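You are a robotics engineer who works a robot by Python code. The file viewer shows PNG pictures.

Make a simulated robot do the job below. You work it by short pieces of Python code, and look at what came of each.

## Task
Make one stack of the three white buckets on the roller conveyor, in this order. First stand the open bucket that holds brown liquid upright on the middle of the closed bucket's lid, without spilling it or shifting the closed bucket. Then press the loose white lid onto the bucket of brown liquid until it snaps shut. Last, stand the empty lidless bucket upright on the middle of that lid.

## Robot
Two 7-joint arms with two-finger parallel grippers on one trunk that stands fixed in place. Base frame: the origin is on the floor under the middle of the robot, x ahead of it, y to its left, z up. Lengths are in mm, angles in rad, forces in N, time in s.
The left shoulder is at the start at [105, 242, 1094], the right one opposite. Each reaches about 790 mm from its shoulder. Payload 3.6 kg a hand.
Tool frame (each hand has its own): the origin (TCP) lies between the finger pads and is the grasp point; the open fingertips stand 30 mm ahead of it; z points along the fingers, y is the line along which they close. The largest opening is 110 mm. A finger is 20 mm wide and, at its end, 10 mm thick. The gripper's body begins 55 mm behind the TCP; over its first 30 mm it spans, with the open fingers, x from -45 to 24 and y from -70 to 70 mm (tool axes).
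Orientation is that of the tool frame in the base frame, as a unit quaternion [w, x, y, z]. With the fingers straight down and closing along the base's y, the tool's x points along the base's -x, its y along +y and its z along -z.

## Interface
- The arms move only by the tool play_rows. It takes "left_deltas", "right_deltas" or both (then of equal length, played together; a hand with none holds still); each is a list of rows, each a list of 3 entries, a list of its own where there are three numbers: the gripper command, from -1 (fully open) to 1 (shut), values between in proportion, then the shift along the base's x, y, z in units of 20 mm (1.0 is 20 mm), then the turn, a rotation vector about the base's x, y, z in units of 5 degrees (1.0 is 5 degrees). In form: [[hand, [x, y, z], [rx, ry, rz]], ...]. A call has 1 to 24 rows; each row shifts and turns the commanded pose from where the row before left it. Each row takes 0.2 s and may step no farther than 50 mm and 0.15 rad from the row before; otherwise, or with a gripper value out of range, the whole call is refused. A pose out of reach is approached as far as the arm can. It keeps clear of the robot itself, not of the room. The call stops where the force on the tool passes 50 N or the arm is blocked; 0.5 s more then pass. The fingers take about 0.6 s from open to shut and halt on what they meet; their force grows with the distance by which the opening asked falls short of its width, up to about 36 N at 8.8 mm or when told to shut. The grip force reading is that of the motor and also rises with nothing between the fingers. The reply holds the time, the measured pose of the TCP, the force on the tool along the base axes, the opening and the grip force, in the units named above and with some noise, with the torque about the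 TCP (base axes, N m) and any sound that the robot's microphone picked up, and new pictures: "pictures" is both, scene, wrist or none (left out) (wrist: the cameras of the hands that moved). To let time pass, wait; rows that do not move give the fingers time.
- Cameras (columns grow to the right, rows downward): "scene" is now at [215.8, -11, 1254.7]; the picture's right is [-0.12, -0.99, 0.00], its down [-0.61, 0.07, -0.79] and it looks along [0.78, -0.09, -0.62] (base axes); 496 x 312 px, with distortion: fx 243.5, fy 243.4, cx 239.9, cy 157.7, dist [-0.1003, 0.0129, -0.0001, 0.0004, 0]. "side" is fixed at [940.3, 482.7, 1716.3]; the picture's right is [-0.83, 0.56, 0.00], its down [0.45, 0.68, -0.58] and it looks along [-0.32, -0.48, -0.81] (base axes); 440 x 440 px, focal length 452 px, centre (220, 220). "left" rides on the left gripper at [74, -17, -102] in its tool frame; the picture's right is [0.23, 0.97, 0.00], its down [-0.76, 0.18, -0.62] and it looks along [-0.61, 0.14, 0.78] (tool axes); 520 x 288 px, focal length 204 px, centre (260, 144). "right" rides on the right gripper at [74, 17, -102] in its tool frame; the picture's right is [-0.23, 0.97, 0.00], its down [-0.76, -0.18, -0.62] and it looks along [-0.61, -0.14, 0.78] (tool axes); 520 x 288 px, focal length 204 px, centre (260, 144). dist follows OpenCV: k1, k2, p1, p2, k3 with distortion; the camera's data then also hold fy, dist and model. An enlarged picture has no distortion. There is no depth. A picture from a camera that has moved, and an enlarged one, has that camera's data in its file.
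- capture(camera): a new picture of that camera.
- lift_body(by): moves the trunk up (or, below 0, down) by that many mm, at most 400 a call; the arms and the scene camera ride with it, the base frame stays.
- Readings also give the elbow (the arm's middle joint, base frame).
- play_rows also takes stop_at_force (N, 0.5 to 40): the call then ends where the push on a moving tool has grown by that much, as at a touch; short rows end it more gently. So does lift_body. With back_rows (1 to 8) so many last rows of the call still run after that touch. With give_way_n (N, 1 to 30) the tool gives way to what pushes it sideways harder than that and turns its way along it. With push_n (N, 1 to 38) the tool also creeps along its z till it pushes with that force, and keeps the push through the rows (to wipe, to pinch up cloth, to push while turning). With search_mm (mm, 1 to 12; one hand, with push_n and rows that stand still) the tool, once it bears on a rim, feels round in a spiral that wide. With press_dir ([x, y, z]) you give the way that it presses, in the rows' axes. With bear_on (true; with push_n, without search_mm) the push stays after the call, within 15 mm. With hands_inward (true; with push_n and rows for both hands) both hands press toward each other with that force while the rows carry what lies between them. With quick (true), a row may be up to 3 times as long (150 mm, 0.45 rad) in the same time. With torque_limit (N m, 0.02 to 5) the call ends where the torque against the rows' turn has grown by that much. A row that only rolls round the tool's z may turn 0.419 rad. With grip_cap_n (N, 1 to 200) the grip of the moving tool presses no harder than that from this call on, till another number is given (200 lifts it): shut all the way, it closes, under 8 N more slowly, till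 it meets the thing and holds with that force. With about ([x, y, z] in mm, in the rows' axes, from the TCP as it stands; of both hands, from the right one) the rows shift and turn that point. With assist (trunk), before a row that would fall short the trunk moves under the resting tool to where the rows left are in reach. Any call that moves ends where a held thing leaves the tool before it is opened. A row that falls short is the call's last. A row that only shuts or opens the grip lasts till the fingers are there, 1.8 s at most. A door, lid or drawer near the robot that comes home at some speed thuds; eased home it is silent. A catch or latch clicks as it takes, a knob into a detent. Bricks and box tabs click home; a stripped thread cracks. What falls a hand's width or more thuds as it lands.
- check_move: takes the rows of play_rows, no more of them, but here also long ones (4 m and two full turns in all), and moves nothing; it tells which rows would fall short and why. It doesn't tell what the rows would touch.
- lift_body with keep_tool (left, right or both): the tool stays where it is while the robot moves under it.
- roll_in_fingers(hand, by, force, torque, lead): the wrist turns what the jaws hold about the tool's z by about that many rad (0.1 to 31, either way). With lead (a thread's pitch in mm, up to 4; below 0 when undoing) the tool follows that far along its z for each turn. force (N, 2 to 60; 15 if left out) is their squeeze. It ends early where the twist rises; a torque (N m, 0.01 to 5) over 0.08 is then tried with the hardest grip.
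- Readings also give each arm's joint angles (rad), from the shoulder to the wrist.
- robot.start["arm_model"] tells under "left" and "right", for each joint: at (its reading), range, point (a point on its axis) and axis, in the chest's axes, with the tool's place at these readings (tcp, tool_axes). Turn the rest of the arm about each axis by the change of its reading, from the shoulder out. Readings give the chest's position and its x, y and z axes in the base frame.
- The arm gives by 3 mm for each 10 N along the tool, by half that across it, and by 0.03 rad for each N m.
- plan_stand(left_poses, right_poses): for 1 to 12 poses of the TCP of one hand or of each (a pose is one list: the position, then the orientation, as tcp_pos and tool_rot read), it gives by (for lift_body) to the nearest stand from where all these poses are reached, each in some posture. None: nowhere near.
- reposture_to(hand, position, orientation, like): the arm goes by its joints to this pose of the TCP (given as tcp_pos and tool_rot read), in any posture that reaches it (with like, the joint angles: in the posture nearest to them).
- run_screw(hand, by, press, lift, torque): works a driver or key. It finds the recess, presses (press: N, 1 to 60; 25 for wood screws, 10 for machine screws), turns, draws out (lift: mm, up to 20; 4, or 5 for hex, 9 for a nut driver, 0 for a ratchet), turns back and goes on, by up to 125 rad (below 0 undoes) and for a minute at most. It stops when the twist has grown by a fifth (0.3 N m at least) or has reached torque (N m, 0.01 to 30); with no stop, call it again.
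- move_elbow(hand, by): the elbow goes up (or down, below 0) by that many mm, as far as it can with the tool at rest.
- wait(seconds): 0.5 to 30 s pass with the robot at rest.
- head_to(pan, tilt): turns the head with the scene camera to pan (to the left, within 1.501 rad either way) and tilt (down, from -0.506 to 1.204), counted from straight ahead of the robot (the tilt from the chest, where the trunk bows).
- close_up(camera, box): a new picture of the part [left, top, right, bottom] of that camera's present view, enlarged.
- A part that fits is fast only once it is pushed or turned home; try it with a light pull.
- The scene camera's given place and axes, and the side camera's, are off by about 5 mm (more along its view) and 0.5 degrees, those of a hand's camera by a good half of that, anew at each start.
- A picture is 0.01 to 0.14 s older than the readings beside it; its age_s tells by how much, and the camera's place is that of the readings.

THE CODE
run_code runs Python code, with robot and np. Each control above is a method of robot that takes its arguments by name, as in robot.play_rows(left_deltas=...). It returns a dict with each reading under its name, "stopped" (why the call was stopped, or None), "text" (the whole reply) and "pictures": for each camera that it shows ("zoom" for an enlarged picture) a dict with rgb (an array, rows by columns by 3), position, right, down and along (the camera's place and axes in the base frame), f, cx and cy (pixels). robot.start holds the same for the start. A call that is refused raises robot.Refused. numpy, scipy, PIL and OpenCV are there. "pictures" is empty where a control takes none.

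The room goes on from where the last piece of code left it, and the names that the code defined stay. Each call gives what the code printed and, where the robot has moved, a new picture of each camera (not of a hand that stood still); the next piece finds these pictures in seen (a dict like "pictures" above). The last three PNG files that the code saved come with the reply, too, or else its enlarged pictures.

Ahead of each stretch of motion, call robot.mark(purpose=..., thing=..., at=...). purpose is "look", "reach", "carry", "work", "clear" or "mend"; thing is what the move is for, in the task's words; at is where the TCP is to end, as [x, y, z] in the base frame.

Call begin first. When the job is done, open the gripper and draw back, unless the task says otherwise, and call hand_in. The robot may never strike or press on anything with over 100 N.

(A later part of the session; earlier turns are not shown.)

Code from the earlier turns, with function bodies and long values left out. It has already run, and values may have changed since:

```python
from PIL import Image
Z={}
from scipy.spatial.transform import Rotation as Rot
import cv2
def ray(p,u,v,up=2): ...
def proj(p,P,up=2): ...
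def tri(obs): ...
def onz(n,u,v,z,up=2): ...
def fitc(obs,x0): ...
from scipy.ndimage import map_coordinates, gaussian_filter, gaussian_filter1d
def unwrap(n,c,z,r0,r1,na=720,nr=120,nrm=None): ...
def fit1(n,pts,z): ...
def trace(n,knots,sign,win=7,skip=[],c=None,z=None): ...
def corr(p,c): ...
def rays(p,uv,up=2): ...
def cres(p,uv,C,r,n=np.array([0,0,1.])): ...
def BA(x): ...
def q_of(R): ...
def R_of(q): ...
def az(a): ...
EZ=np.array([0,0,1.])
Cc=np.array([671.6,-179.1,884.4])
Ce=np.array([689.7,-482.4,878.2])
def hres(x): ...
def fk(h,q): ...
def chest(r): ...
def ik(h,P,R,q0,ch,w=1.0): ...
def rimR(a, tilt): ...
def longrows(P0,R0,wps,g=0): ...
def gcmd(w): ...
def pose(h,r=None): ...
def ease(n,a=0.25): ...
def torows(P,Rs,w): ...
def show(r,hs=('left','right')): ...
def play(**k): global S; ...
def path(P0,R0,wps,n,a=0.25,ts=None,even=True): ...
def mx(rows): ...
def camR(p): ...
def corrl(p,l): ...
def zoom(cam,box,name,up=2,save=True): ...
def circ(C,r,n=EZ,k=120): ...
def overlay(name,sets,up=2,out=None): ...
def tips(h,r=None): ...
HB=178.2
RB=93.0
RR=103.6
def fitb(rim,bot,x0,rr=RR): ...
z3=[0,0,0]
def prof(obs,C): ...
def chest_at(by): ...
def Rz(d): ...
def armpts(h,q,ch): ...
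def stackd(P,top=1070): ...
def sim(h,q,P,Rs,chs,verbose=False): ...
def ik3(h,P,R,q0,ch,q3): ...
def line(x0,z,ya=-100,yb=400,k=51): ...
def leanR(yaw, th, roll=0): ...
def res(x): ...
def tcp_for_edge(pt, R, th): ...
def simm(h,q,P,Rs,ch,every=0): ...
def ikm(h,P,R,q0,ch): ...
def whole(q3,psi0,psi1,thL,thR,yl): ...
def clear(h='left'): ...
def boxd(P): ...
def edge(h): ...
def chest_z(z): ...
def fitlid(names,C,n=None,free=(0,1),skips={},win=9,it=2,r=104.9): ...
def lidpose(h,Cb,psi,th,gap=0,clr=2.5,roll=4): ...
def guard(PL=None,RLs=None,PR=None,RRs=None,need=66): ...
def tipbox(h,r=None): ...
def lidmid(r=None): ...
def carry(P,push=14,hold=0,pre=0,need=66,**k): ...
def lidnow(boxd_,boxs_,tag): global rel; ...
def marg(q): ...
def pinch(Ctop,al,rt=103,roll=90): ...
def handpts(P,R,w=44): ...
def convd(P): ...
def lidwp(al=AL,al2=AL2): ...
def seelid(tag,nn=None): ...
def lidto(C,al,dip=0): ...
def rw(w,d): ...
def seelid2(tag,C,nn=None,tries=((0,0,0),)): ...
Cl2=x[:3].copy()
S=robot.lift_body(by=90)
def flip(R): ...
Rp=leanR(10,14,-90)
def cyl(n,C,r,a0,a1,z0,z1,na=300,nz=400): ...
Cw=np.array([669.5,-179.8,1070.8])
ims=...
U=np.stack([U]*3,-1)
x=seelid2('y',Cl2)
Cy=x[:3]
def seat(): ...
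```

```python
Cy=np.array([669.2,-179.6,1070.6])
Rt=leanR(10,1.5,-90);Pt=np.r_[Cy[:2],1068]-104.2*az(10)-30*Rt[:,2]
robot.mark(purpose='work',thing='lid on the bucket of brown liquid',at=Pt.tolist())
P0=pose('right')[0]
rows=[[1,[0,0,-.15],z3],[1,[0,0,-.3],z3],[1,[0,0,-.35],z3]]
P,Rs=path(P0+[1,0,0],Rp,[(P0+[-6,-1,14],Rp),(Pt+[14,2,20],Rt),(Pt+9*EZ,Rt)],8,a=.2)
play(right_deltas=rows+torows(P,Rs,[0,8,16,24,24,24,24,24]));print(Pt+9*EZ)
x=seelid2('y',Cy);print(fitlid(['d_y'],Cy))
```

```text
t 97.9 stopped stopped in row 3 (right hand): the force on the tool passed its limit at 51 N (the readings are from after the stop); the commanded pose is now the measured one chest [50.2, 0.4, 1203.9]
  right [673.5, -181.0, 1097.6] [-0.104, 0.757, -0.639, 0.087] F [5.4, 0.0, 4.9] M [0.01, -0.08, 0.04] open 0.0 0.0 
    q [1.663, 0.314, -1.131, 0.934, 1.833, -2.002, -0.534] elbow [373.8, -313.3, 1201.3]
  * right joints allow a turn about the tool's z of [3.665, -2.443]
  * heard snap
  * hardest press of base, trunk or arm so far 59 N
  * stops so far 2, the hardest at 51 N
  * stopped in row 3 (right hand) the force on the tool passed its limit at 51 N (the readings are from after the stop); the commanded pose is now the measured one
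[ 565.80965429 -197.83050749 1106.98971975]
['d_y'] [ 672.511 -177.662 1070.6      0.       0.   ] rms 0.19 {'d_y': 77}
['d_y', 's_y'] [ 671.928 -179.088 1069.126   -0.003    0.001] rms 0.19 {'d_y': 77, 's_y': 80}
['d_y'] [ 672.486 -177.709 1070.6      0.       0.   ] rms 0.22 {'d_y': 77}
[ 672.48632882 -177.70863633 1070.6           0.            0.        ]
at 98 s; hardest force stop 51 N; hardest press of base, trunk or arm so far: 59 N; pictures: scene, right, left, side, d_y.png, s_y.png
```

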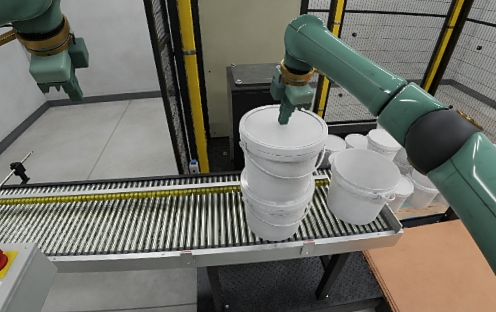

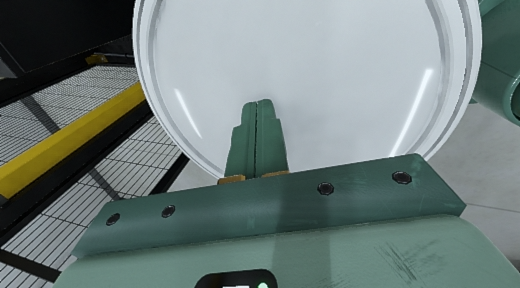

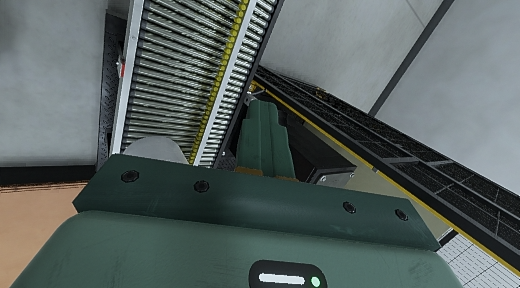

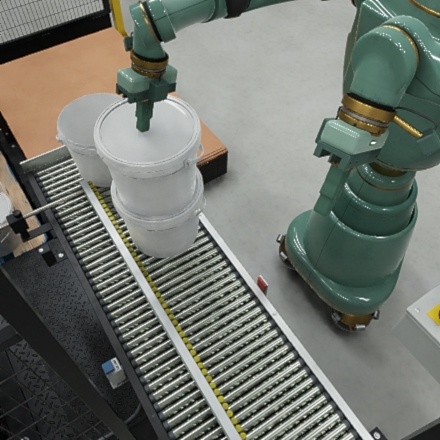

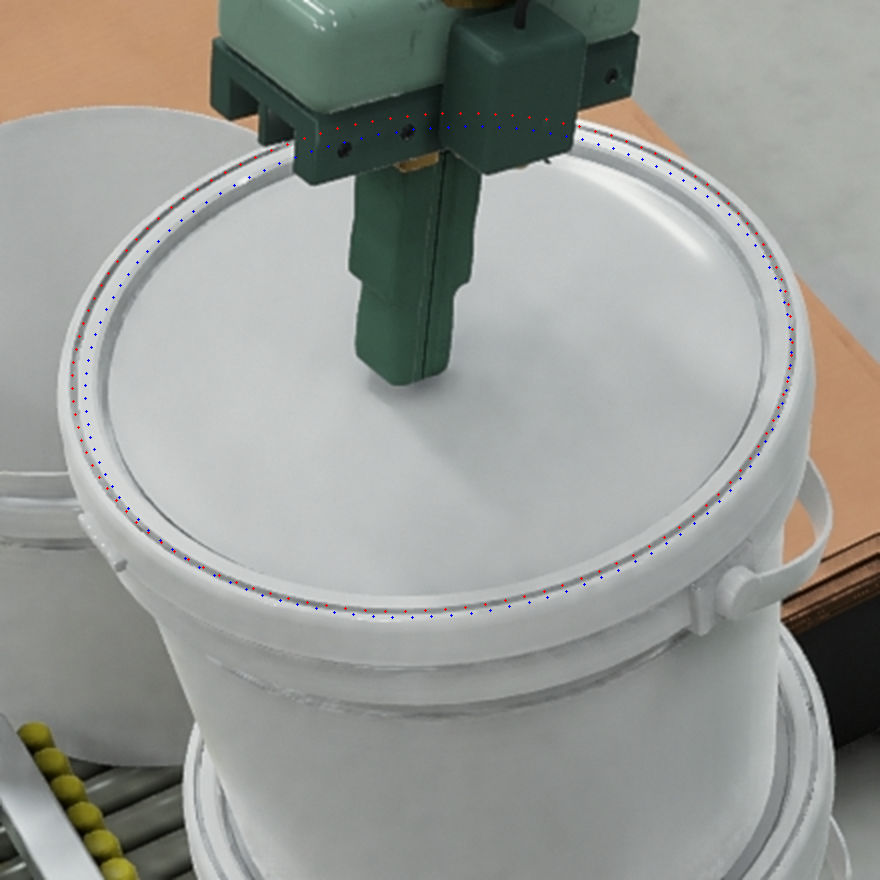

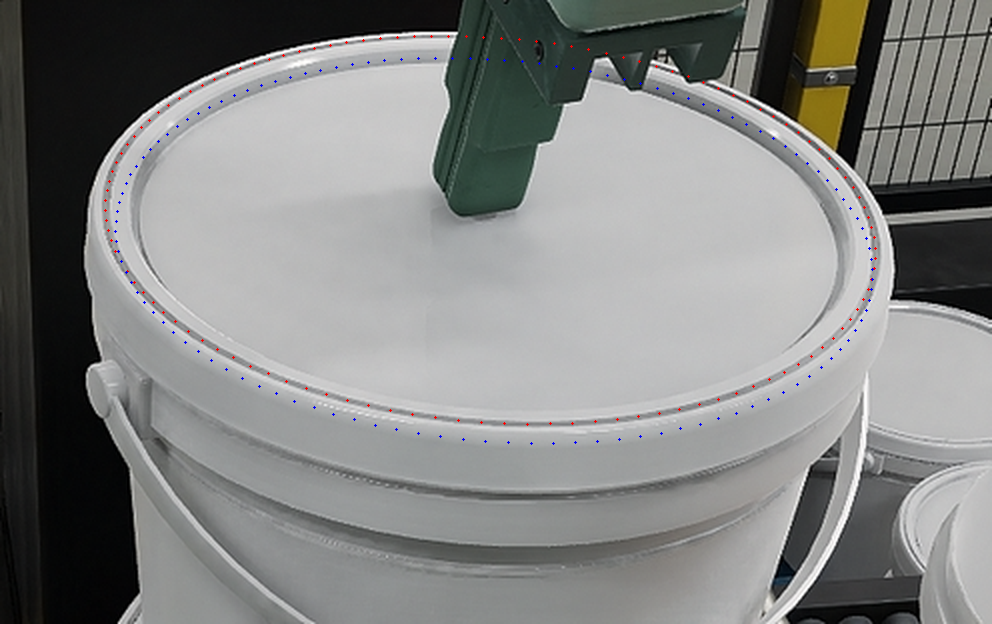

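```python
GA=148
Re=flip(rimR(GA,3.4));Ge=Ce+104.2*az(GA)-22*EZ;preE=Ge-76*Re[:,2]
P0,R0=pose('right')
n=19
P,Rs=path(P0,R0,[(P0+[-2,0,18],R0),(P0+[-18,-45,42],R0),(np.r_[preE[:2]+[4,25],1085],Re),(preE+[0,0,60],Re),(preE,Re)],n,a=.25)
rows=torows(P,Rs,np.clip(np.linspace(-15,90,n),0,42));ck=robot.check_move(right_deltas=rows+longrows(preE,Re,[(Ge,Re)],0.2))['text']
print(mx(rows),ck,[round(stackd(handpts(p,R,42),1071).min()) for p,R in zip(P,Rs)])
if guard(PR=P,RRs=Rs) and ck=='every row is in reach':
    robot.mark(purpose='reach',thing='empty lidless bucket',at=Ge.tolist())
    play(right_deltas=rows);print(preE)
    x=seelid2('y',np.array([671.3,-179.3,1069.3]));Cy=x[:3].copy()
    zoom('side',[50,80,230,260],'d_st',save=False);fitlid(['d_st'],Cc);overlay('d_st',[circ(Cy,104.9),circ(Cc,104.9),circ(Ce,RR)])
    zoom('side',[115,140,188,213],'d_z1',save=False);zoom('scene',[250,135,325,182],'s_z1',save=False);seat()
    zoom('right',None,'r_e2',save=False);overlay('r_e2',[circ(Ce,RR),tips('right')])
```

```text
(np.float64(32.7), np.float64(0.107)) every row is in reach [0, 0, 10, 24, 31, 30, 28, 26, 31, 42, 55, 69, 86, 84, 79, 82, 83, 83, 83, 83]
guard R stack 82 err 0.0 [ 1.37  0.78 -1.2   1.01  1.84 -1.83 -0.25]
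t 102.3 stopped None chest [48.4, -0.2, 1204.1]
  right [598.3, -424.9, 930.0] [0.014, -0.487, 0.873, -0.025] F [0.5, 0.5, 0.6] M [0.0, 0.03, 0.02] open 42.0 0.1 
    q [1.36, 0.778, -1.18, 0.998, 1.827, -1.833, -0.264] elbow [297.7, -444.2, 1131.1]
  * right joints allow a turn about the tool's z of [3.316, -2.618]
  * hardest press of base, trunk or arm so far 59 N
  * stops so far 2, the hardest at 51 N
[ 597.51099443 -424.79391584  932.06622692]
['d_y'] [ 671.185 -178.81  1069.3      0.       0.   ] rms 0.15 {'d_y': 88}
['d_y', 's_y'] [ 671.328 -178.803 1069.496   -0.001   -0.   ] rms 0.22 {'d_y': 90, 's_y': 84}
['d_st'] [ 671.421 -179.192  884.4      0.       0.   ] rms 0.21 {'d_st': 52}
at 102 s; hardest press of base, trunk or arm so far: 59 N; pictures: scene, right, side, d_st.png, seat.png, r_e2.png
```

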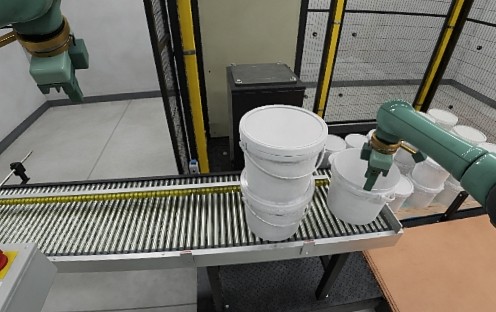

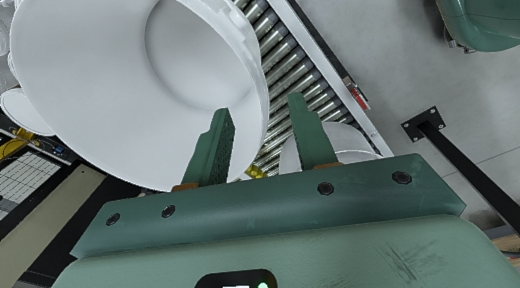

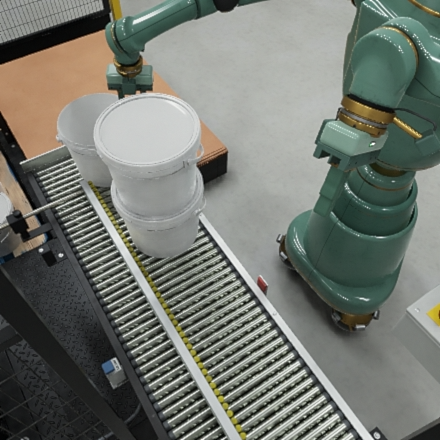

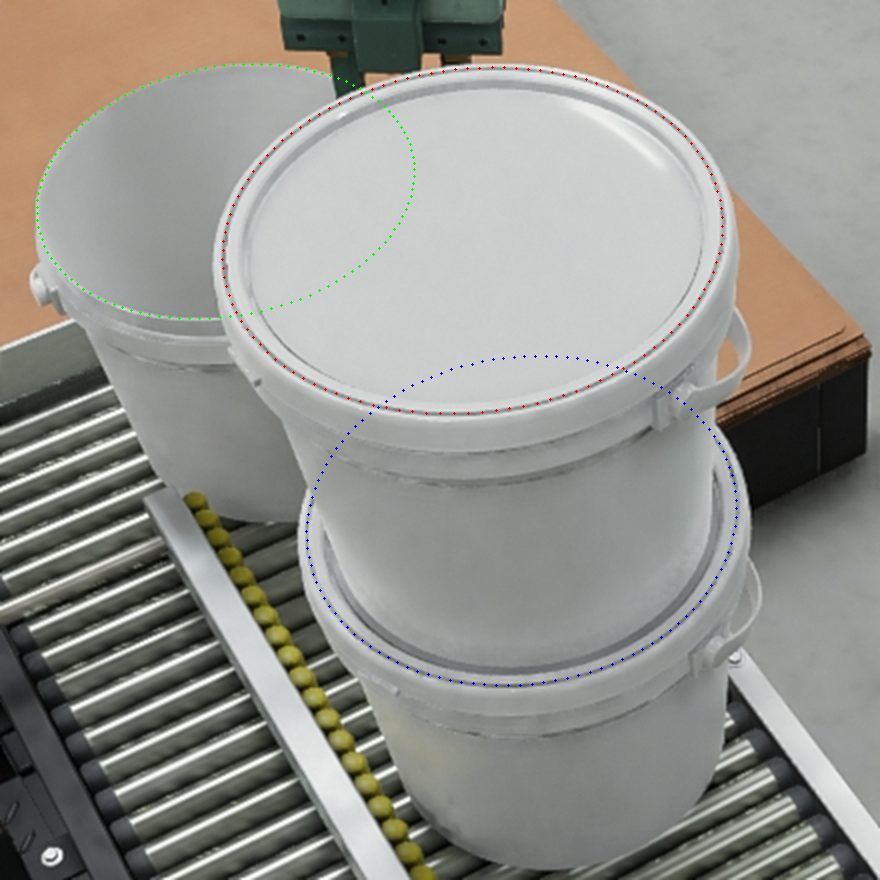

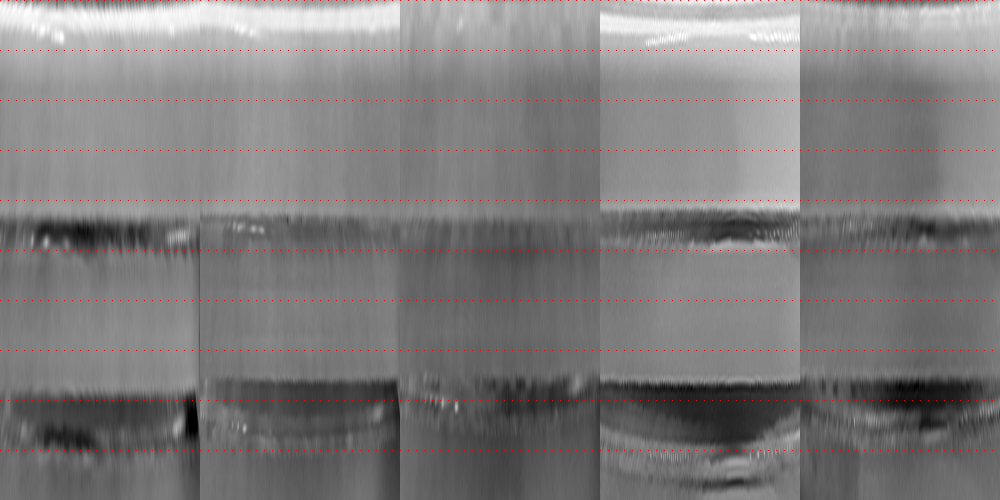

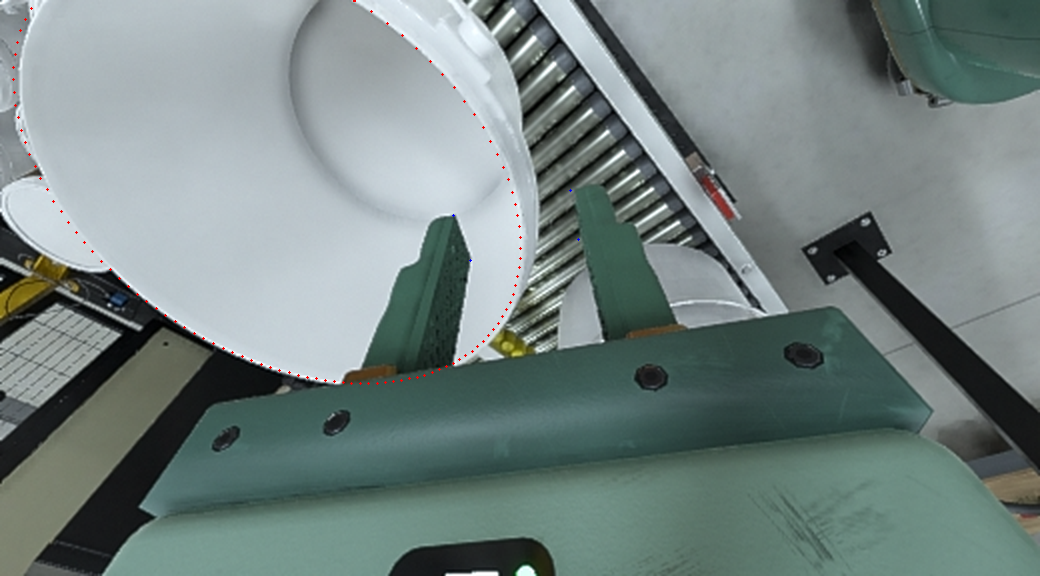

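```python
P,Rs=path(preE,Re,[(Ge,Re)],6,a=.3)
play(right_deltas=torows(P,Rs,[42,40,36,34,32,30]))
if S['stopped'] is None and np.linalg.norm(S['right_ft_force'])<3:
    play(right_deltas=[[gcmd(20),z3,z3],[gcmd(10),z3,z3],[1,z3,z3],[1,z3,z3],[1,z3,z3]])
S_e=S;P0,R0=pose('right');eT=R0.T@(Ce-P0);print(eT)
def chest_hi(z):
    pit=np.interp(z,[1097,1115,1204,1300,1400],[.241,.219,.133,.07,.03]);return np.array([363*np.sin(pit),0,z]),Rot.from_rotvec([0,pit,0]).as_matrix()
for by,pa in((130,175),(170,175),(170,165)):
    Rq=Rz(pa-GA)@R0;Pe=np.r_[Cy[:2],1248.4]-Rq@eT;W=P0+[-30,0,385-by]
    P,Rs=path(P0,R0,[(P0+[0,0,70],R0),(W,R0)],10,a=.01);o=simm('right',np.array(S['right_joint angles']),P,Rs,chest(S));q=o[-1][0];print('==',by,pa,q.round(2))
    for b in np.linspace(0,by,8):q,e,el=ikm('right',W+b*EZ,R0,q,chest_hi(1204+b))
    P,Rs=path(W+by*EZ,R0,[(W+[0,40,by+20],Rz(4)@R0),(Pe+28*EZ,Rq),(Pe,Rq),(Pe+75*EZ,Rq)],18,a=.01);o=simm('right',q,P,Rs,chest_hi(1204+by),6)
```

```text
t 104.2 stopped None chest [48.4, -0.3, 1204.1]
  right [599.5, -426.5, 854.1] [0.013, -0.486, 0.873, -0.023] F [-0.1, -0.4, 0.2] M [-0.02, 0.0, 0.01] open 29.2 0.1 
    q [1.255, 0.677, -1.166, 0.803, 1.703, -1.635, -0.438] elbow [307.4, -414.8, 1098.6]
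  * right joints allow a turn about the tool's z of [3.491, -2.443]
  * hardest press of base, trunk or arm so far 59 N
  * stops so far 2, the hardest at 51 N
t 106.0 stopped None chest [48.3, -0.2, 1204.1]
  right [599.1, -427.0, 854.5] [0.016, -0.485, 0.874, -0.026] F [0.7, -0.1, -0.2] M [-0.02, -0.16, 0.01] open 8.5 36.4 
    q [1.25, 0.689, -1.166, 0.827, 1.696, -1.627, -0.429] elbow [305.7, -416.9, 1103.1]
  * left_mean force [0.05, 0.15, 0.08]
  * right_mean force [-0.29, 0.13, 0.53]
  * right joints allow a turn about the tool's z of [3.491, -2.443]
  * hardest press of base, trunk or arm so far 59 N
  * stops so far 2, the hardest at 51 N
[  -0.98582287 -107.43888232  -17.17919439]
== 130 175 [ 1.7   0.88 -1.22  1.17  2.26 -2.35  0.11]
right [ 569. -427. 1240.] [ 1.64  0.77 -1.21  0.97  2.18 -2.32 -0.  ] 0.0 [ 282. -440. 1347.] box 750 stack 270
right [ 568. -313. 1259.] [ 1.68  0.66 -1.26  1.16  2.31 -2.37  0.14] 0.0 [ 302. -411. 1357.] box 750 stack 251
right [ 566. -195. 1256.] [ 1.68  0.46 -1.27  1.19  2.32 -2.34  0.15] 0.0 [ 331. -355. 1358.] box 689 stack 243
right [ 565. -171. 1300.] [ 1.78  0.38 -1.3   1.1   2.43 -2.42  0.16] 0.0 [ 335. -330. 1388.] box 692 stack 287
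== 170 175 [ 1.6   0.9  -1.19  1.21  2.16 -2.24  0.05]
right [ 569. -427. 1240.] [ 1.54  0.77 -1.2   0.97  2.08 -2.2  -0.08] 0.0 [ 277. -440. 1367.] box 772 stack 270
right [ 568. -313. 1259.] [ 1.58  0.66 -1.24  1.17  2.2  -2.26  0.07] 0.0 [ 297. -412. 1375.] box 772 stack 251
right [ 566. -195. 1256.] [ 1.58  0.46 -1.26  1.2   2.2  -2.25  0.08] 0.0 [ 326. -356. 1374.] box 689 stack 243
right [ 565. -171. 1300.] [ 1.68  0.39 -1.28  1.13  2.31 -2.33  0.11] 0.0 [ 332. -334. 1403.] box 692 stack 287
== 170 165 [ 1.6   0.9  -1.19  1.21  2.16 -2.24  0.05]
right [ 569. -427. 1240.] [ 1.54  0.77 -1.2   0.97  2.08 -2.2  -0.08] 0.0 [ 277. -440. 1367.] box 772 stack 270
right [ 569. -307. 1259.] [ 1.59  0.65 -1.26  1.17  2.2  -2.26  0.12] 0.0 [ 299. -409. 1376.] box 772 stack 250
right [ 569. -179. 1256.] [ 1.6   0.42 -1.3   1.17  2.2  -2.23  0.23] 0.0 [ 330. -343. 1379.] box 676 stack 243
right [ 568. -152. 1300.] [ 1.7   0.34 -1.32  1.09  2.31 -2.31  0.28] 0.0 [ 336. -318. 1408.] box 678 stack 287
at 106 s; hardest press of base, trunk or arm so far: 59 N; pictures: scene, right, side
```

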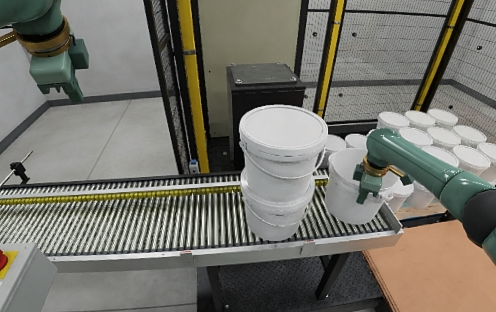

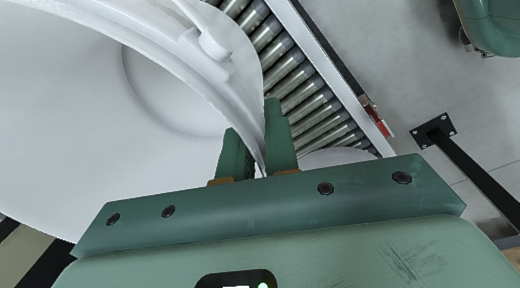

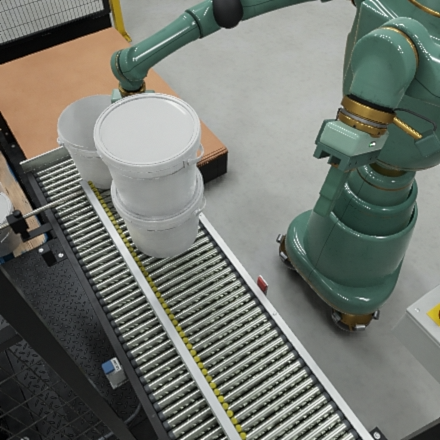

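```python
P0,R0=pose('right');PA=172
Rq=Rz(PA-GA)@R0;Pe=np.r_[Cy[:2],1248.4]-Rq@eT
robot.mark(purpose='carry',thing='empty lidless bucket',at=Pe.tolist())
P,Rs=path(P0,R0,[(P0+[0,0,70],R0),(P0+[-30,0,245],R0)],11,a=.35)
rows=torows(P,Rs,0);ck=robot.check_move(right_deltas=rows)['text'];print(ck,mx(rows))
if guard(PR=P,RRs=Rs) and ck=='every row is in reach':
    play(right_deltas=rows)
    if S['stopped'] is None and S['right_opening']>6:
        S=robot.lift_body(by=150);show(S)
enT=R0.T@EZ
P1,R1=pose('right');C=P1+R1@eT;n=R1@enT;print(C,n)
def around(cam,pts,name):
    p=zoom(cam,None,'tmp',save=False);uv=proj(p,pts,1);h,w=p['rgb'].shape[:2]
    zoom(cam,[max(0,int(uv[:,0].min())),max(0,int(uv[:,1].min())),min(w,int(uv[:,0].max())),min(h,int(uv[:,1].max()))],name,save=False)
for cam,k in(('side','d_e3'),('scene','s_e3')):
    around(cam,np.vstack([circ(C,130),circ(C-190*EZ,120)]),k);overlay(k,[circ(C,RR,n),circ(C-HB*n,RB,n),circ(Cy,104.9)])
```

```text
every row is in reach (np.float64(30.1), np.float64(0.0))
guard R stack 136 err 0.0 [ 1.67  0.89 -1.21  1.18  2.23 -2.32  0.1 ]
t 108.4 stopped stopped in row 11 (right hand): the held thing left the tool; the commanded pose is now the measured one chest [48.0, -0.3, 1204.4]
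  right [571.4, -426.4, 1094.3] [0.016, -0.485, 0.874, -0.026] F [0.5, -0.1, -1.1] M [0.04, -0.01, 0.02] open 0.0 27.9 
    q [1.679, 0.885, -1.234, 1.176, 2.22, -2.288, 0.077] elbow [284.4, -465.6, 1207.3]
  * right joints allow a turn about the tool's z of [3.142, -3.316]
  * hardest press of base, trunk or arm so far 59 N
  * stops so far 2, the hardest at 51 N
  * stopped in row 11 (right hand) the held thing left the tool; the commanded pose is now the measured one
[ 662.  -481.8 1118. ] [-0. -0.  1.]
at 109 s; hardest press of base, trunk or arm so far: 59 N; pictures: scene, right, side, d_e3.png, s_e3.png
```

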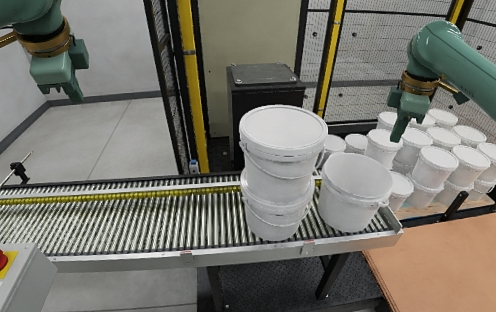

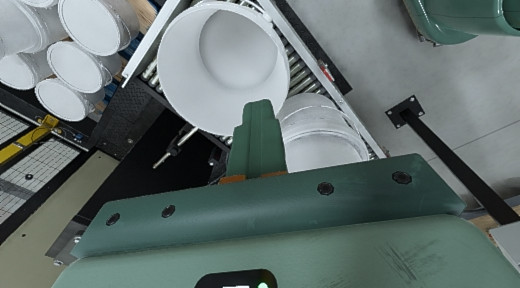

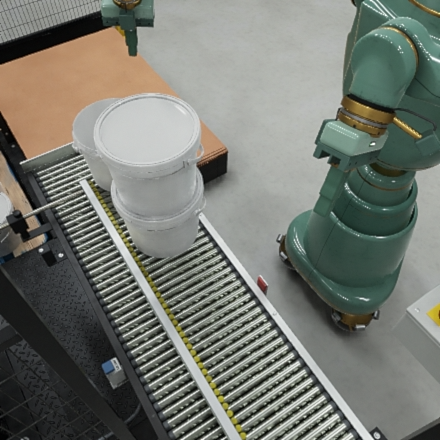

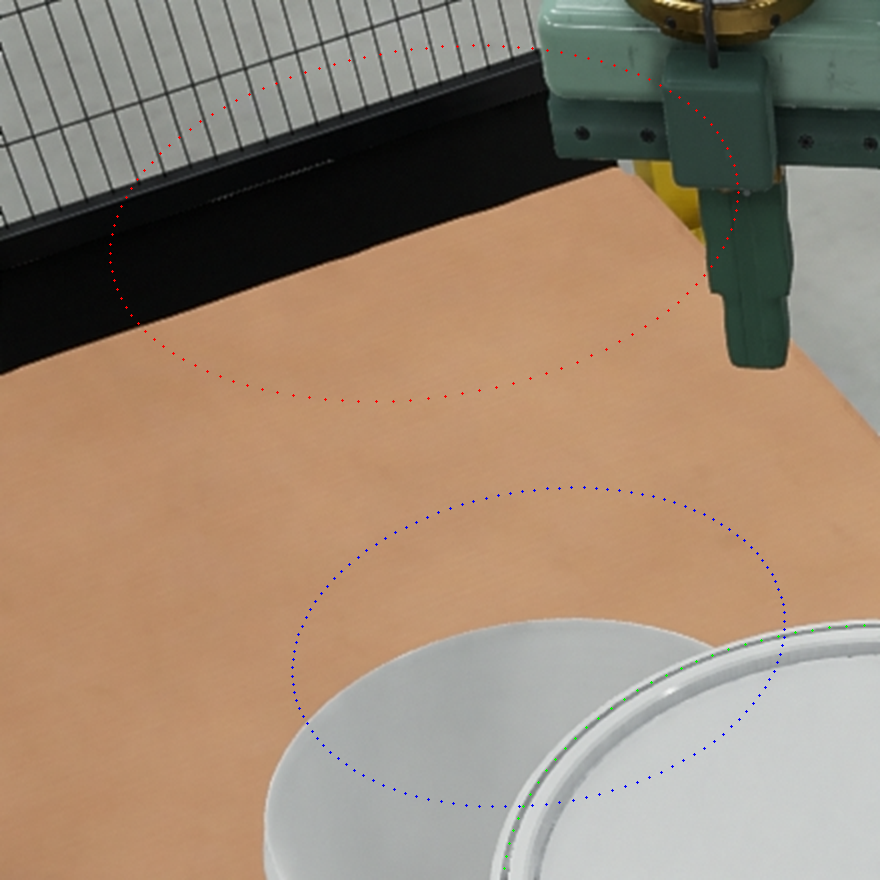

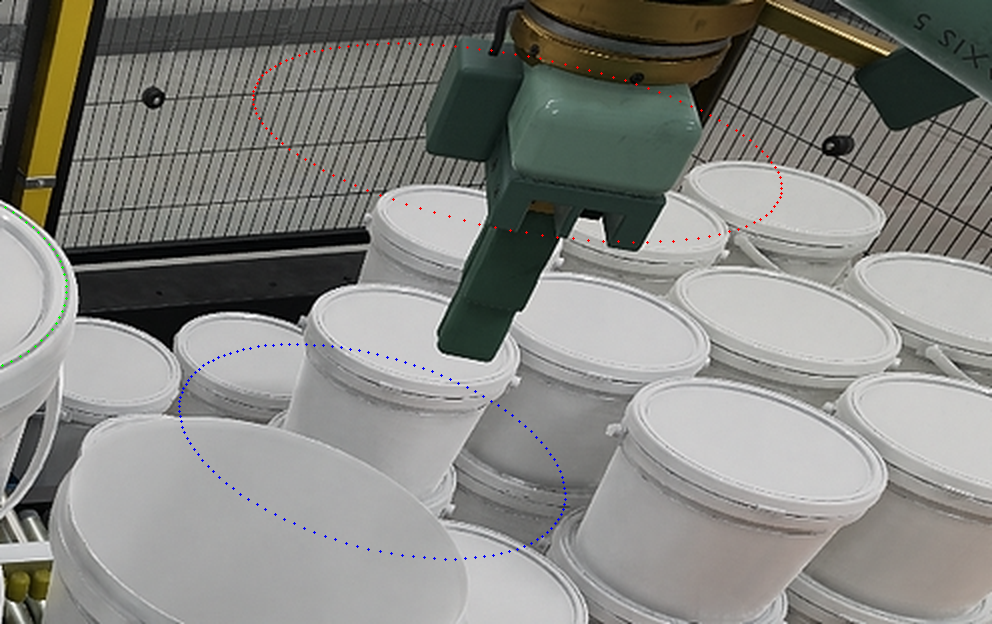

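```python
r=robot.capture(camera='right');print(r['text'])
zoom('right',[130,0,330,150],'r_e4');zoom('scene',[305,140,410,245],'s_e4');zoom('side',[50,80,230,260],'d_st',save=False);fitlid(['d_st'],Cc);fitlid(['d_st'],Cy)
Image.fromarray(Z['d_st']['rgb']).resize((880,880),Image.LANCZOS).save('d_st.png')
```

```text
taken
['d_st'] [ 671.392 -179.186  884.4      0.       0.   ] rms 0.19 {'d_st': 51}
['d_st'] [ 671.248 -178.621 1069.496    0.       0.   ] rms 0.12 {'d_st': 90}
at 109 s; hardest press of base, trunk or arm so far: 59 N; pictures: r_e4.png, s_e4.png, d_st.png
```

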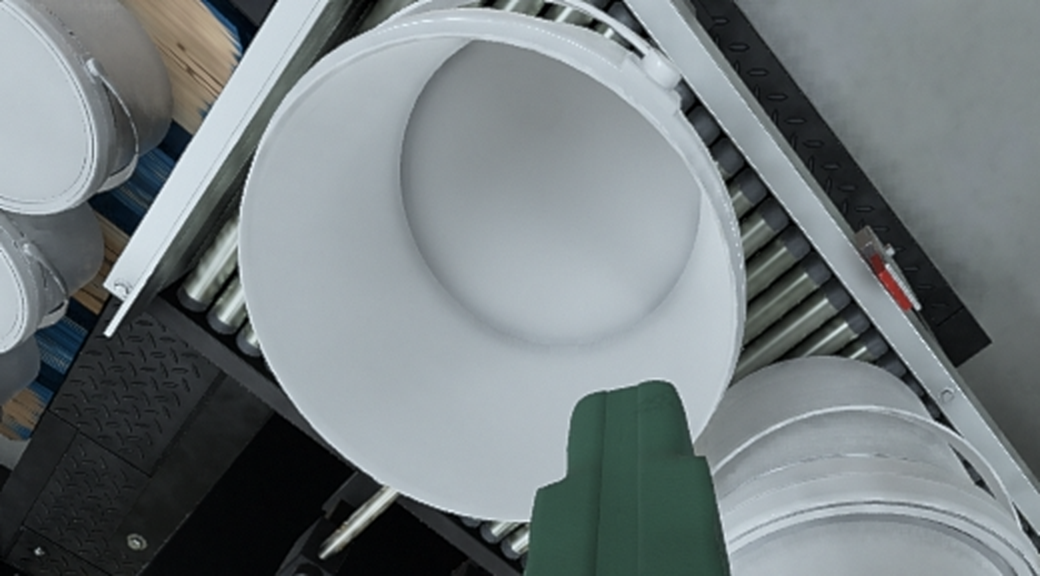

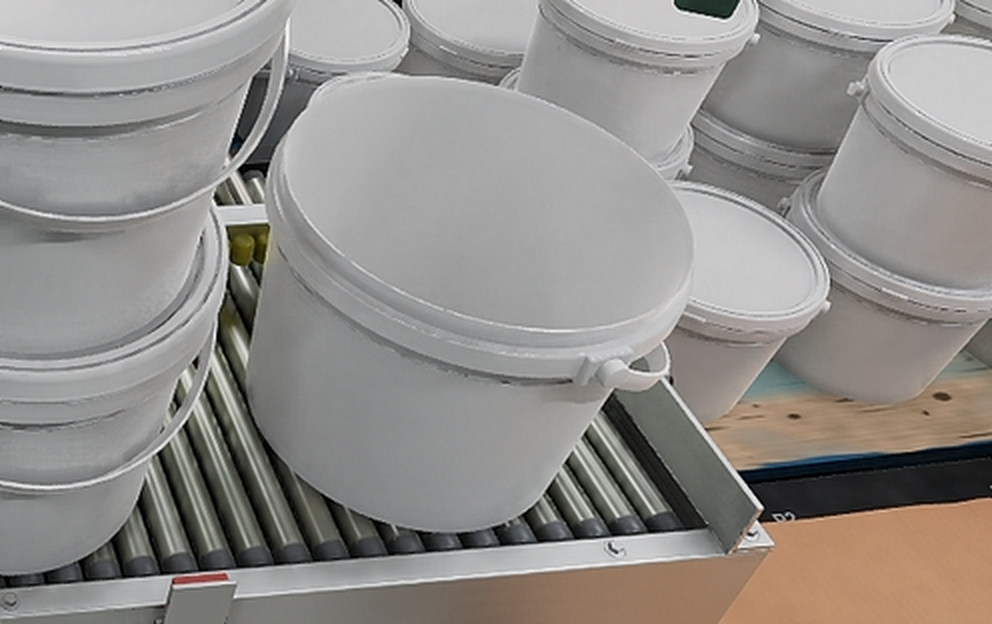

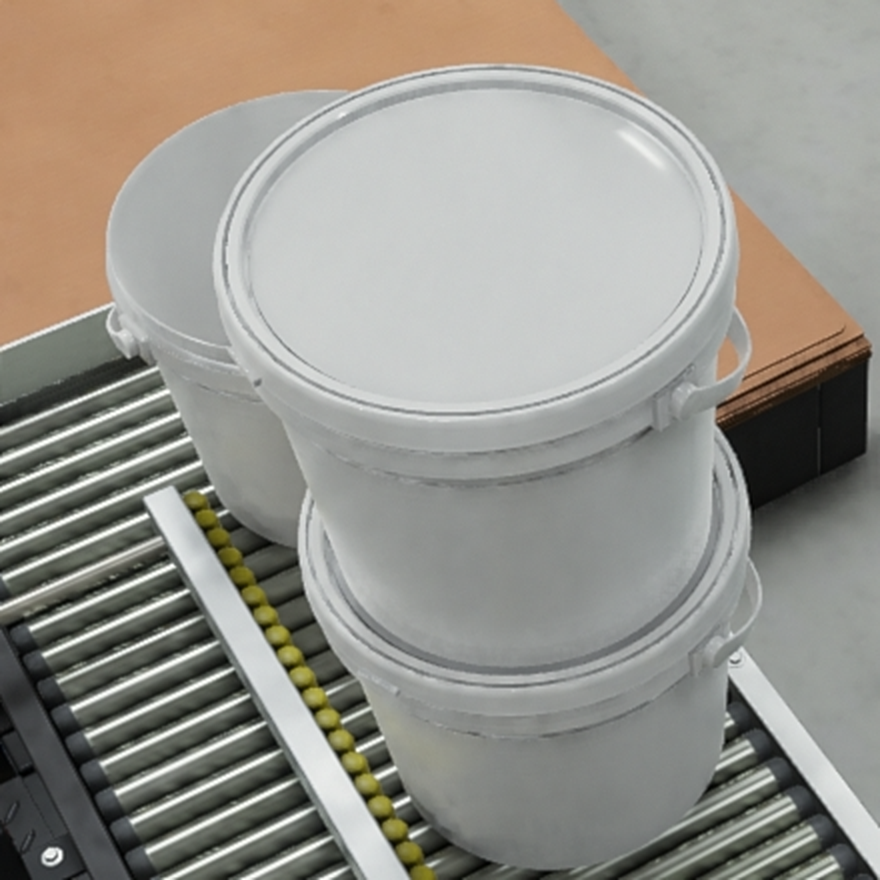

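```python
C,n=fitb({'r_e4':[(240,240),(262,150),(330,68),(440,36),(540,50),(620,92),(700,180),(734,290),(715,400),(265,360),(350,464),(450,511)],
 's_e4':[(285,165),(310,103),(400,74),(520,92),(620,140),(690,230),(670,300),(560,332),(440,311),(340,250)],
 'd_st':[(300,91),(200,115),(130,175),(110,240),(140,305),(200,340)]},{'s_e4':[(280,465),(350,508),(460,531)],'d_st':[(240,525),(290,547)]},[668,-437,878])
Ce2=np.r_[C[:2],878.2]
lug,_=tri([('r_e4',662,72),('s_e4',614,375)]);print('lug az',np.degrees(np.arctan2(*(lug-Ce2)[1::-1])))
GA=154
Re=flip(rimR(GA,3.0));Ge=Ce2+104.0*az(GA)-34*EZ;preE=Ge-86*Re[:,2]
P0,R0=pose('right')
P,Rs=path(P0,R0,[(preE+[0,0,40],Re),(preE,Re)],8,a=.3)
rows=torows(P,Rs,[15,30,42,42,42,42,42,42]);ck=robot.check_move(right_deltas=rows+longrows(preE,Re,[(Ge,Re)],0.2))['text'];print(mx(rows),ck)
if guard(PR=P,RRs=Rs) and ck=='every row is in reach' and abs(n[:2]).max()<.03:
    robot.mark(purpose='mend',thing='empty lidless bucket',at=Ge.tolist())
    play(right_deltas=rows);print(preE)
    zoom('right',None,'r_e5',save=False);overlay('r_e5',[circ(Ce2,RR),tips('right')])
```

```text
rim [ 666.  -436.7  879.8] n [-0.011 -0.001  1.   ] bottom [ 667.9 -436.6  701.6] rms 1.43
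lug az -173.06103690579693
(np.float64(27.6), np.float64(0.028)) every row is in reach
guard R stack 114 err 0.0 [ 1.31  0.85 -1.18  1.26  1.86 -1.87 -0.17]
t 111.2 stopped None chest [48.2, -0.3, 1204.4]
  right [567.2, -388.8, 930.2] [0.013, -0.53, 0.848, -0.023] F [0.1, 0.3, 0.0] M [0.01, -0.03, 0.02] open 42.1 0.1 
    q [1.312, 0.855, -1.183, 1.267, 1.859, -1.869, -0.159] elbow [280.8, -458.9, 1125.6]
  * right joints allow a turn about the tool's z of [3.142, -2.793]
  * hardest press of base, trunk or arm so far 59 N
  * stops so far 2, the hardest at 51 N
[ 568.45813709 -389.15529108  930.08213999]
at 111 s; hardest press of base, trunk or arm so far: 59 N; pictures: scene, right, side, r_e5.png
```

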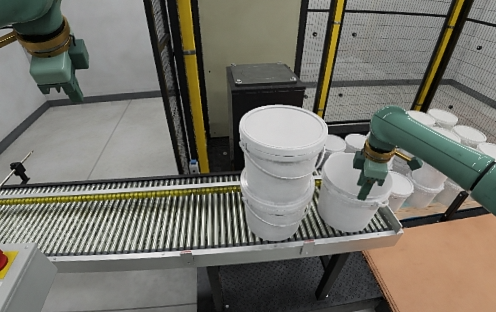

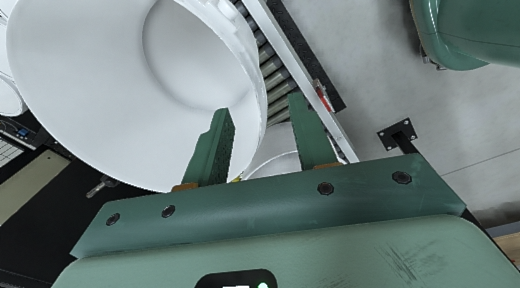

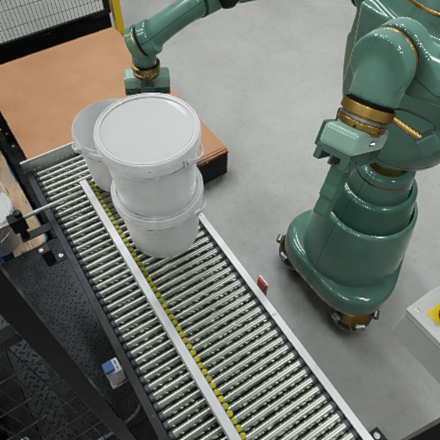

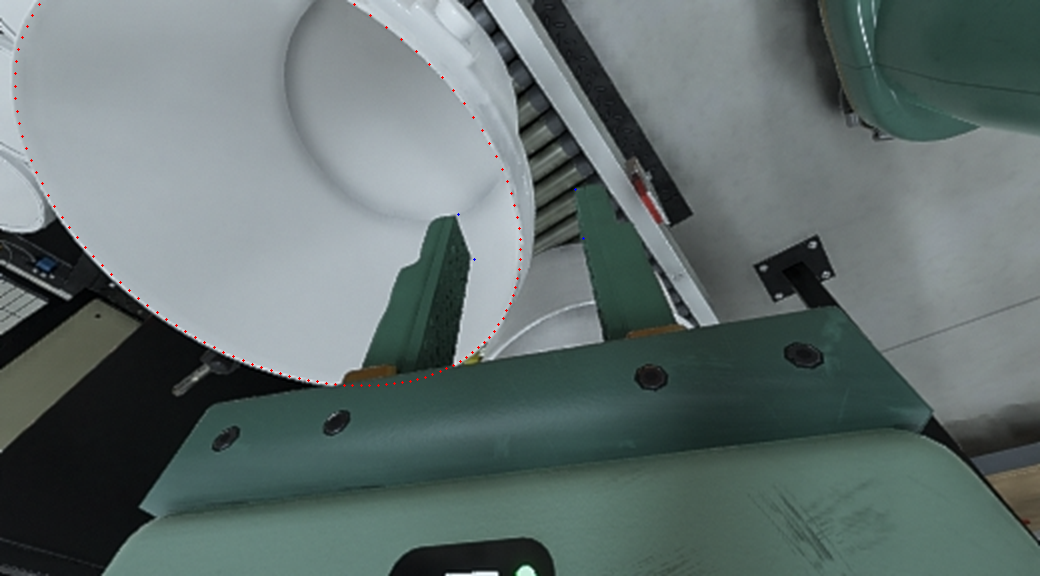

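```python
P,Rs=path(preE,Re,[(Ge,Re)],6,a=.3)
play(right_deltas=torows(P,Rs,[42,40,36,34,32,30]))
if S['stopped'] is None and np.linalg.norm(S['right_ft_force'])<3:
    play(right_deltas=[[gcmd(20),z3,z3],[gcmd(13),z3,z3],[1,z3,z3],[1,z3,z3],[1,z3,z3]],grip_cap_n=16)
    S_e=S;P0,R0=pose('right');eT=R0.T@(Ce2-P0);enT=R0.T@EZ
    zoom('right',[140,10,380,200],'r_e6')
    if S['right_opening']>6:
        PA=172;Rq=Rz(PA-GA)@R0;Pe=np.r_[Cy[:2],1248.4]-Rq@eT
        robot.mark(purpose='carry',thing='empty lidless bucket',at=Pe.tolist())
        P,Rs=path(P0,R0,[(P0+[0,0,15],R0)],4,a=.35)
        play(right_deltas=torows(P,Rs,0)+[[1,z3,z3]]*4)
        zoom('right',[140,10,380,200],'r_e7')
        P1,R1=pose('right');C=P1+R1@eT;n=R1@enT
        zoom('scene',[305,135,410,240],'s_e7',save=False);overlay('s_e7',[circ(C,RR,n),circ(C-HB*n,RB,n)])
```

```text
t 113.0 stopped None chest [48.2, -0.2, 1204.4]
  right [572.8, -389.8, 844.1] [0.014, -0.529, 0.848, -0.023] F [0.7, -0.1, 0.4] M [0.04, 0.02, -0.01] open 28.9 0.0 
    q [1.173, 0.766, -1.173, 1.098, 1.688, -1.644, -0.332] elbow [283.7, -440.2, 1091.1]
  * right joints allow a turn about the tool's z of [3.316, -2.618]
  * hardest press of base, trunk or arm so far 59 N
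  * stops so far 2, the hardest at 51 N
t 115.0 stopped None chest [48.0, -0.2, 1204.4]
  right [572.3, -389.7, 844.5] [0.015, -0.529, 0.848, -0.027] F [-1.3, -0.3, 1.3] M [-0.14, -0.31, -0.03] open 9.0 18.4 
    q [1.169, 0.773, -1.173, 1.114, 1.677, -1.639, -0.325] elbow [282.1, -437.7, 1086.7]
  * left_mean force [0.08, -0.27, -0.02]
  * right_mean force [0.03, -0.2, 0.44]
  * right joints allow a turn about the tool's z of [3.316, -2.618]
  * hardest press of base, trunk or arm so far 59 N
  * stops so far 2, the hardest at 51 N
t 116.7 stopped None chest [48.4, -0.4, 1204.4]
  right [572.7, -389.8, 858.7] [0.011, -0.529, 0.848, -0.02] F [1.3, 0.6, -2.6] M [0.07, 0.13, 0.05] open 9.0 18.3 
    q [1.196, 0.778, -1.169, 1.121, 1.719, -1.693, -0.305] elbow [284.1, -441.8, 1092.9]
  * left_mean force [0.03, 0.13, -0.22]
  * right_mean force [0.06, 0.22, -1.62]
  * right joints allow a turn about the tool's z of [3.316, -2.618]
  * hardest press of base, trunk or arm so far 59 N
  * stops so far 2, the hardest at 51 N
at 117 s; hardest press of base, trunk or arm so far: 59 N; pictures: scene, right, side, r_e6.png, r_e7.png, s_e7.png
```

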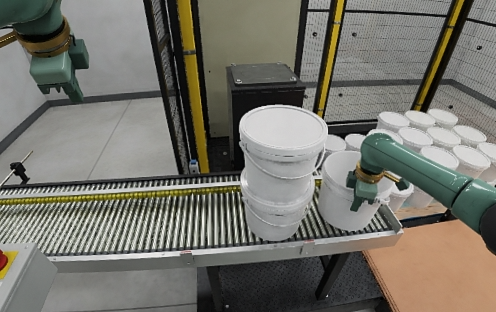

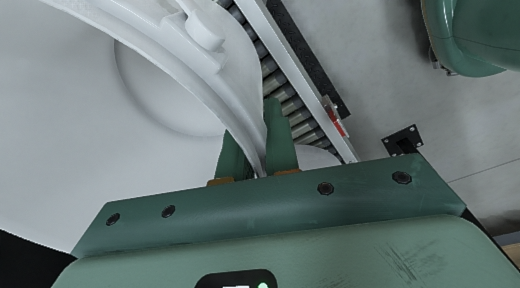

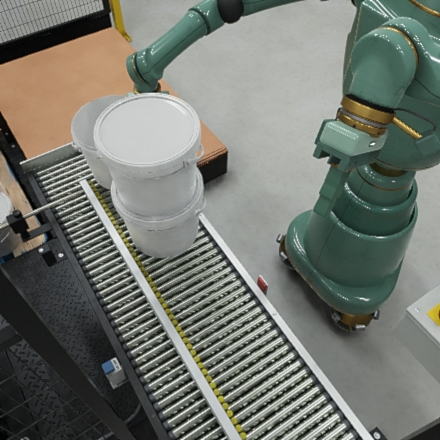

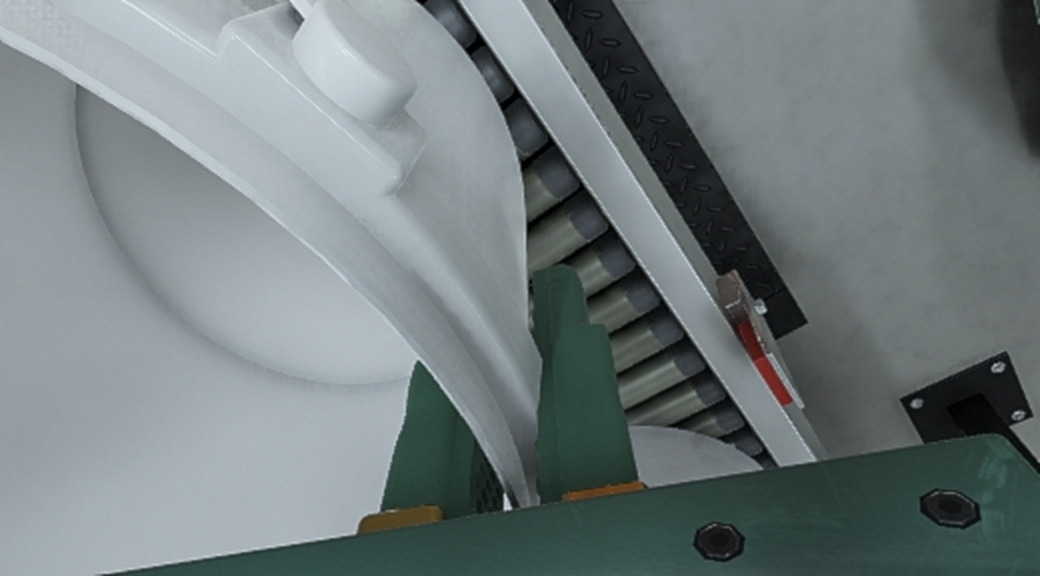

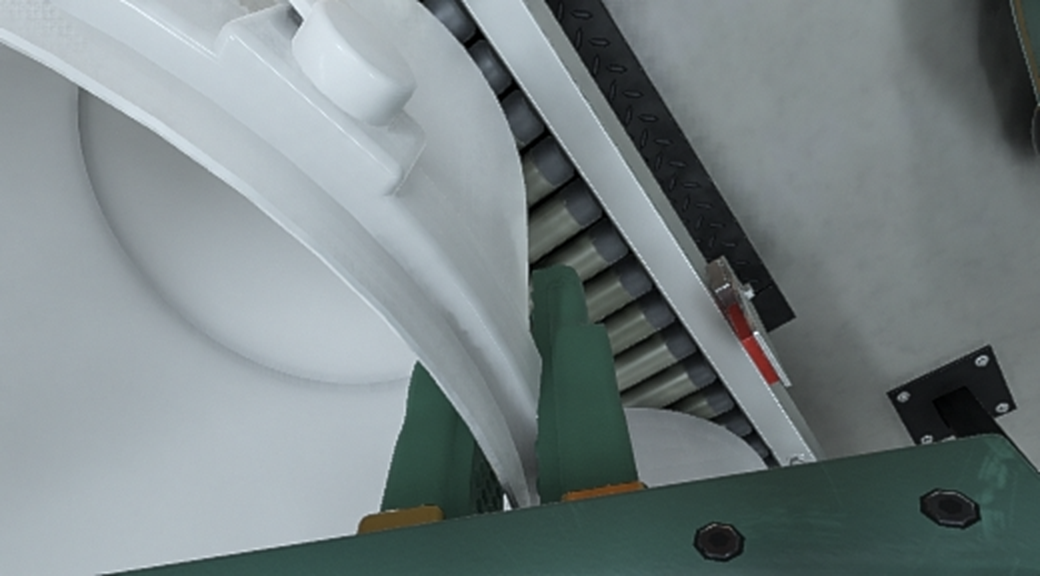

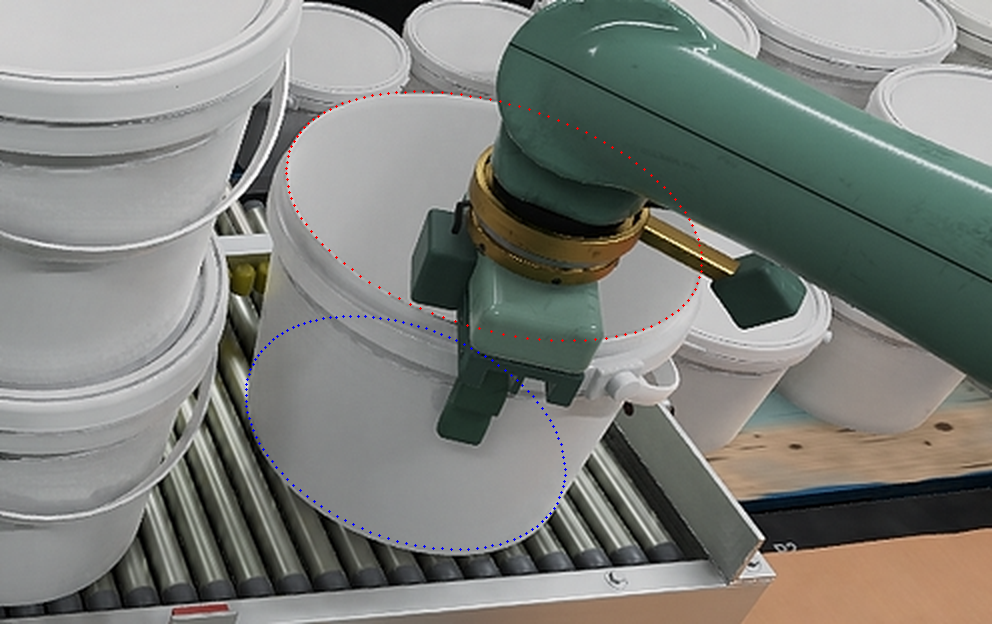

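```python
def slip(name):
    zoom('right',[140,10,380,200],name)
    a=cv2.cvtColor(Z['r_e7']['rgb'],cv2.COLOR_RGB2GRAY);b=cv2.cvtColor(Z[name]['rgb'],cv2.COLOR_RGB2GRAY)
    g=lambda i:cv2.Laplacian(cv2.GaussianBlur(i.astype(np.float32),(0,0),1.5),cv2.CV_32F)
    m=cv2.matchTemplate(g(b)[0:150,80:240],g(a)[15:110,100:215],cv2.TM_CCOEFF_NORMED);_,v,_,l=cv2.minMaxLoc(m)
    d=(l[0]-20,l[1]-15);print('shift px',d,round(v,2));return np.hypot(*d)<4 and v>.35
P0,R0=pose('right')
R1=Rot.from_rotvec(np.cross(-az(GA),EZ)*0.012).as_matrix()@R0
P,Rs=path(P0,R0,[(P0+[0,-4,75],R1)],8,a=.25)
play(right_deltas=torows(P,Rs,0))
if S['stopped'] is None and slip('r_e8'):
    P0,R0=pose('right');P,Rs=path(P0,R0,[(P0+[0,0,155],R0)],13,a=.25)
    rows=torows(P,Rs,0);ck=robot.check_move(right_deltas=rows)['text'];print(ck,mx(rows))
    if guard(PR=P,RRs=Rs) and ck=='every row is in reach':
        play(right_deltas=rows);slip('r_e9')
```

```text
t 118.9 stopped None chest [48.4, -0.4, 1204.4]
  right [572.3, -393.9, 935.5] [0.016, -0.529, 0.848, -0.027] F [-0.1, -0.5, -2.0] M [0.1, 0.16, -0.01] open 9.0 18.4 
    q [1.309, 0.848, -1.155, 1.244, 1.848, -1.881, -0.176] elbow [280.3, -457.2, 1125.0]
  * right joints allow a turn about the tool's z of [3.142, -2.793]
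  * hardest press of base, trunk or arm so far 59 N
  * stops so far 2, the hardest at 51 N
shift px (0, 0) 0.98
every row is in reach (np.float64(14.5), np.float64(0.0))
guard R stack 116 err 0.0 [ 1.65  0.86 -1.21  1.25  2.22 -2.3   0.08]
t 121.8 stopped None chest [48.4, -0.4, 1204.4]
  right [573.0, -395.9, 1088.1] [0.016, -0.529, 0.848, -0.027] F [-0.9, 0.2, -1.8] M [0.14, 0.16, 0.0] open 9.0 19.1 
    q [1.648, 0.857, -1.206, 1.241, 2.218, -2.297, 0.066] elbow [291.1, -458.5, 1197.7]
  * right joints allow a turn about the tool's z of [3.142, -3.316]
  * hardest press of base, trunk or arm so far 59 N
  * stops so far 2, the hardest at 51 N
shift px (0, 0) 0.96
at 122 s; hardest press of base, trunk or arm so far: 59 N; pictures: scene, right, side, r_e8.png, r_e9.png
```

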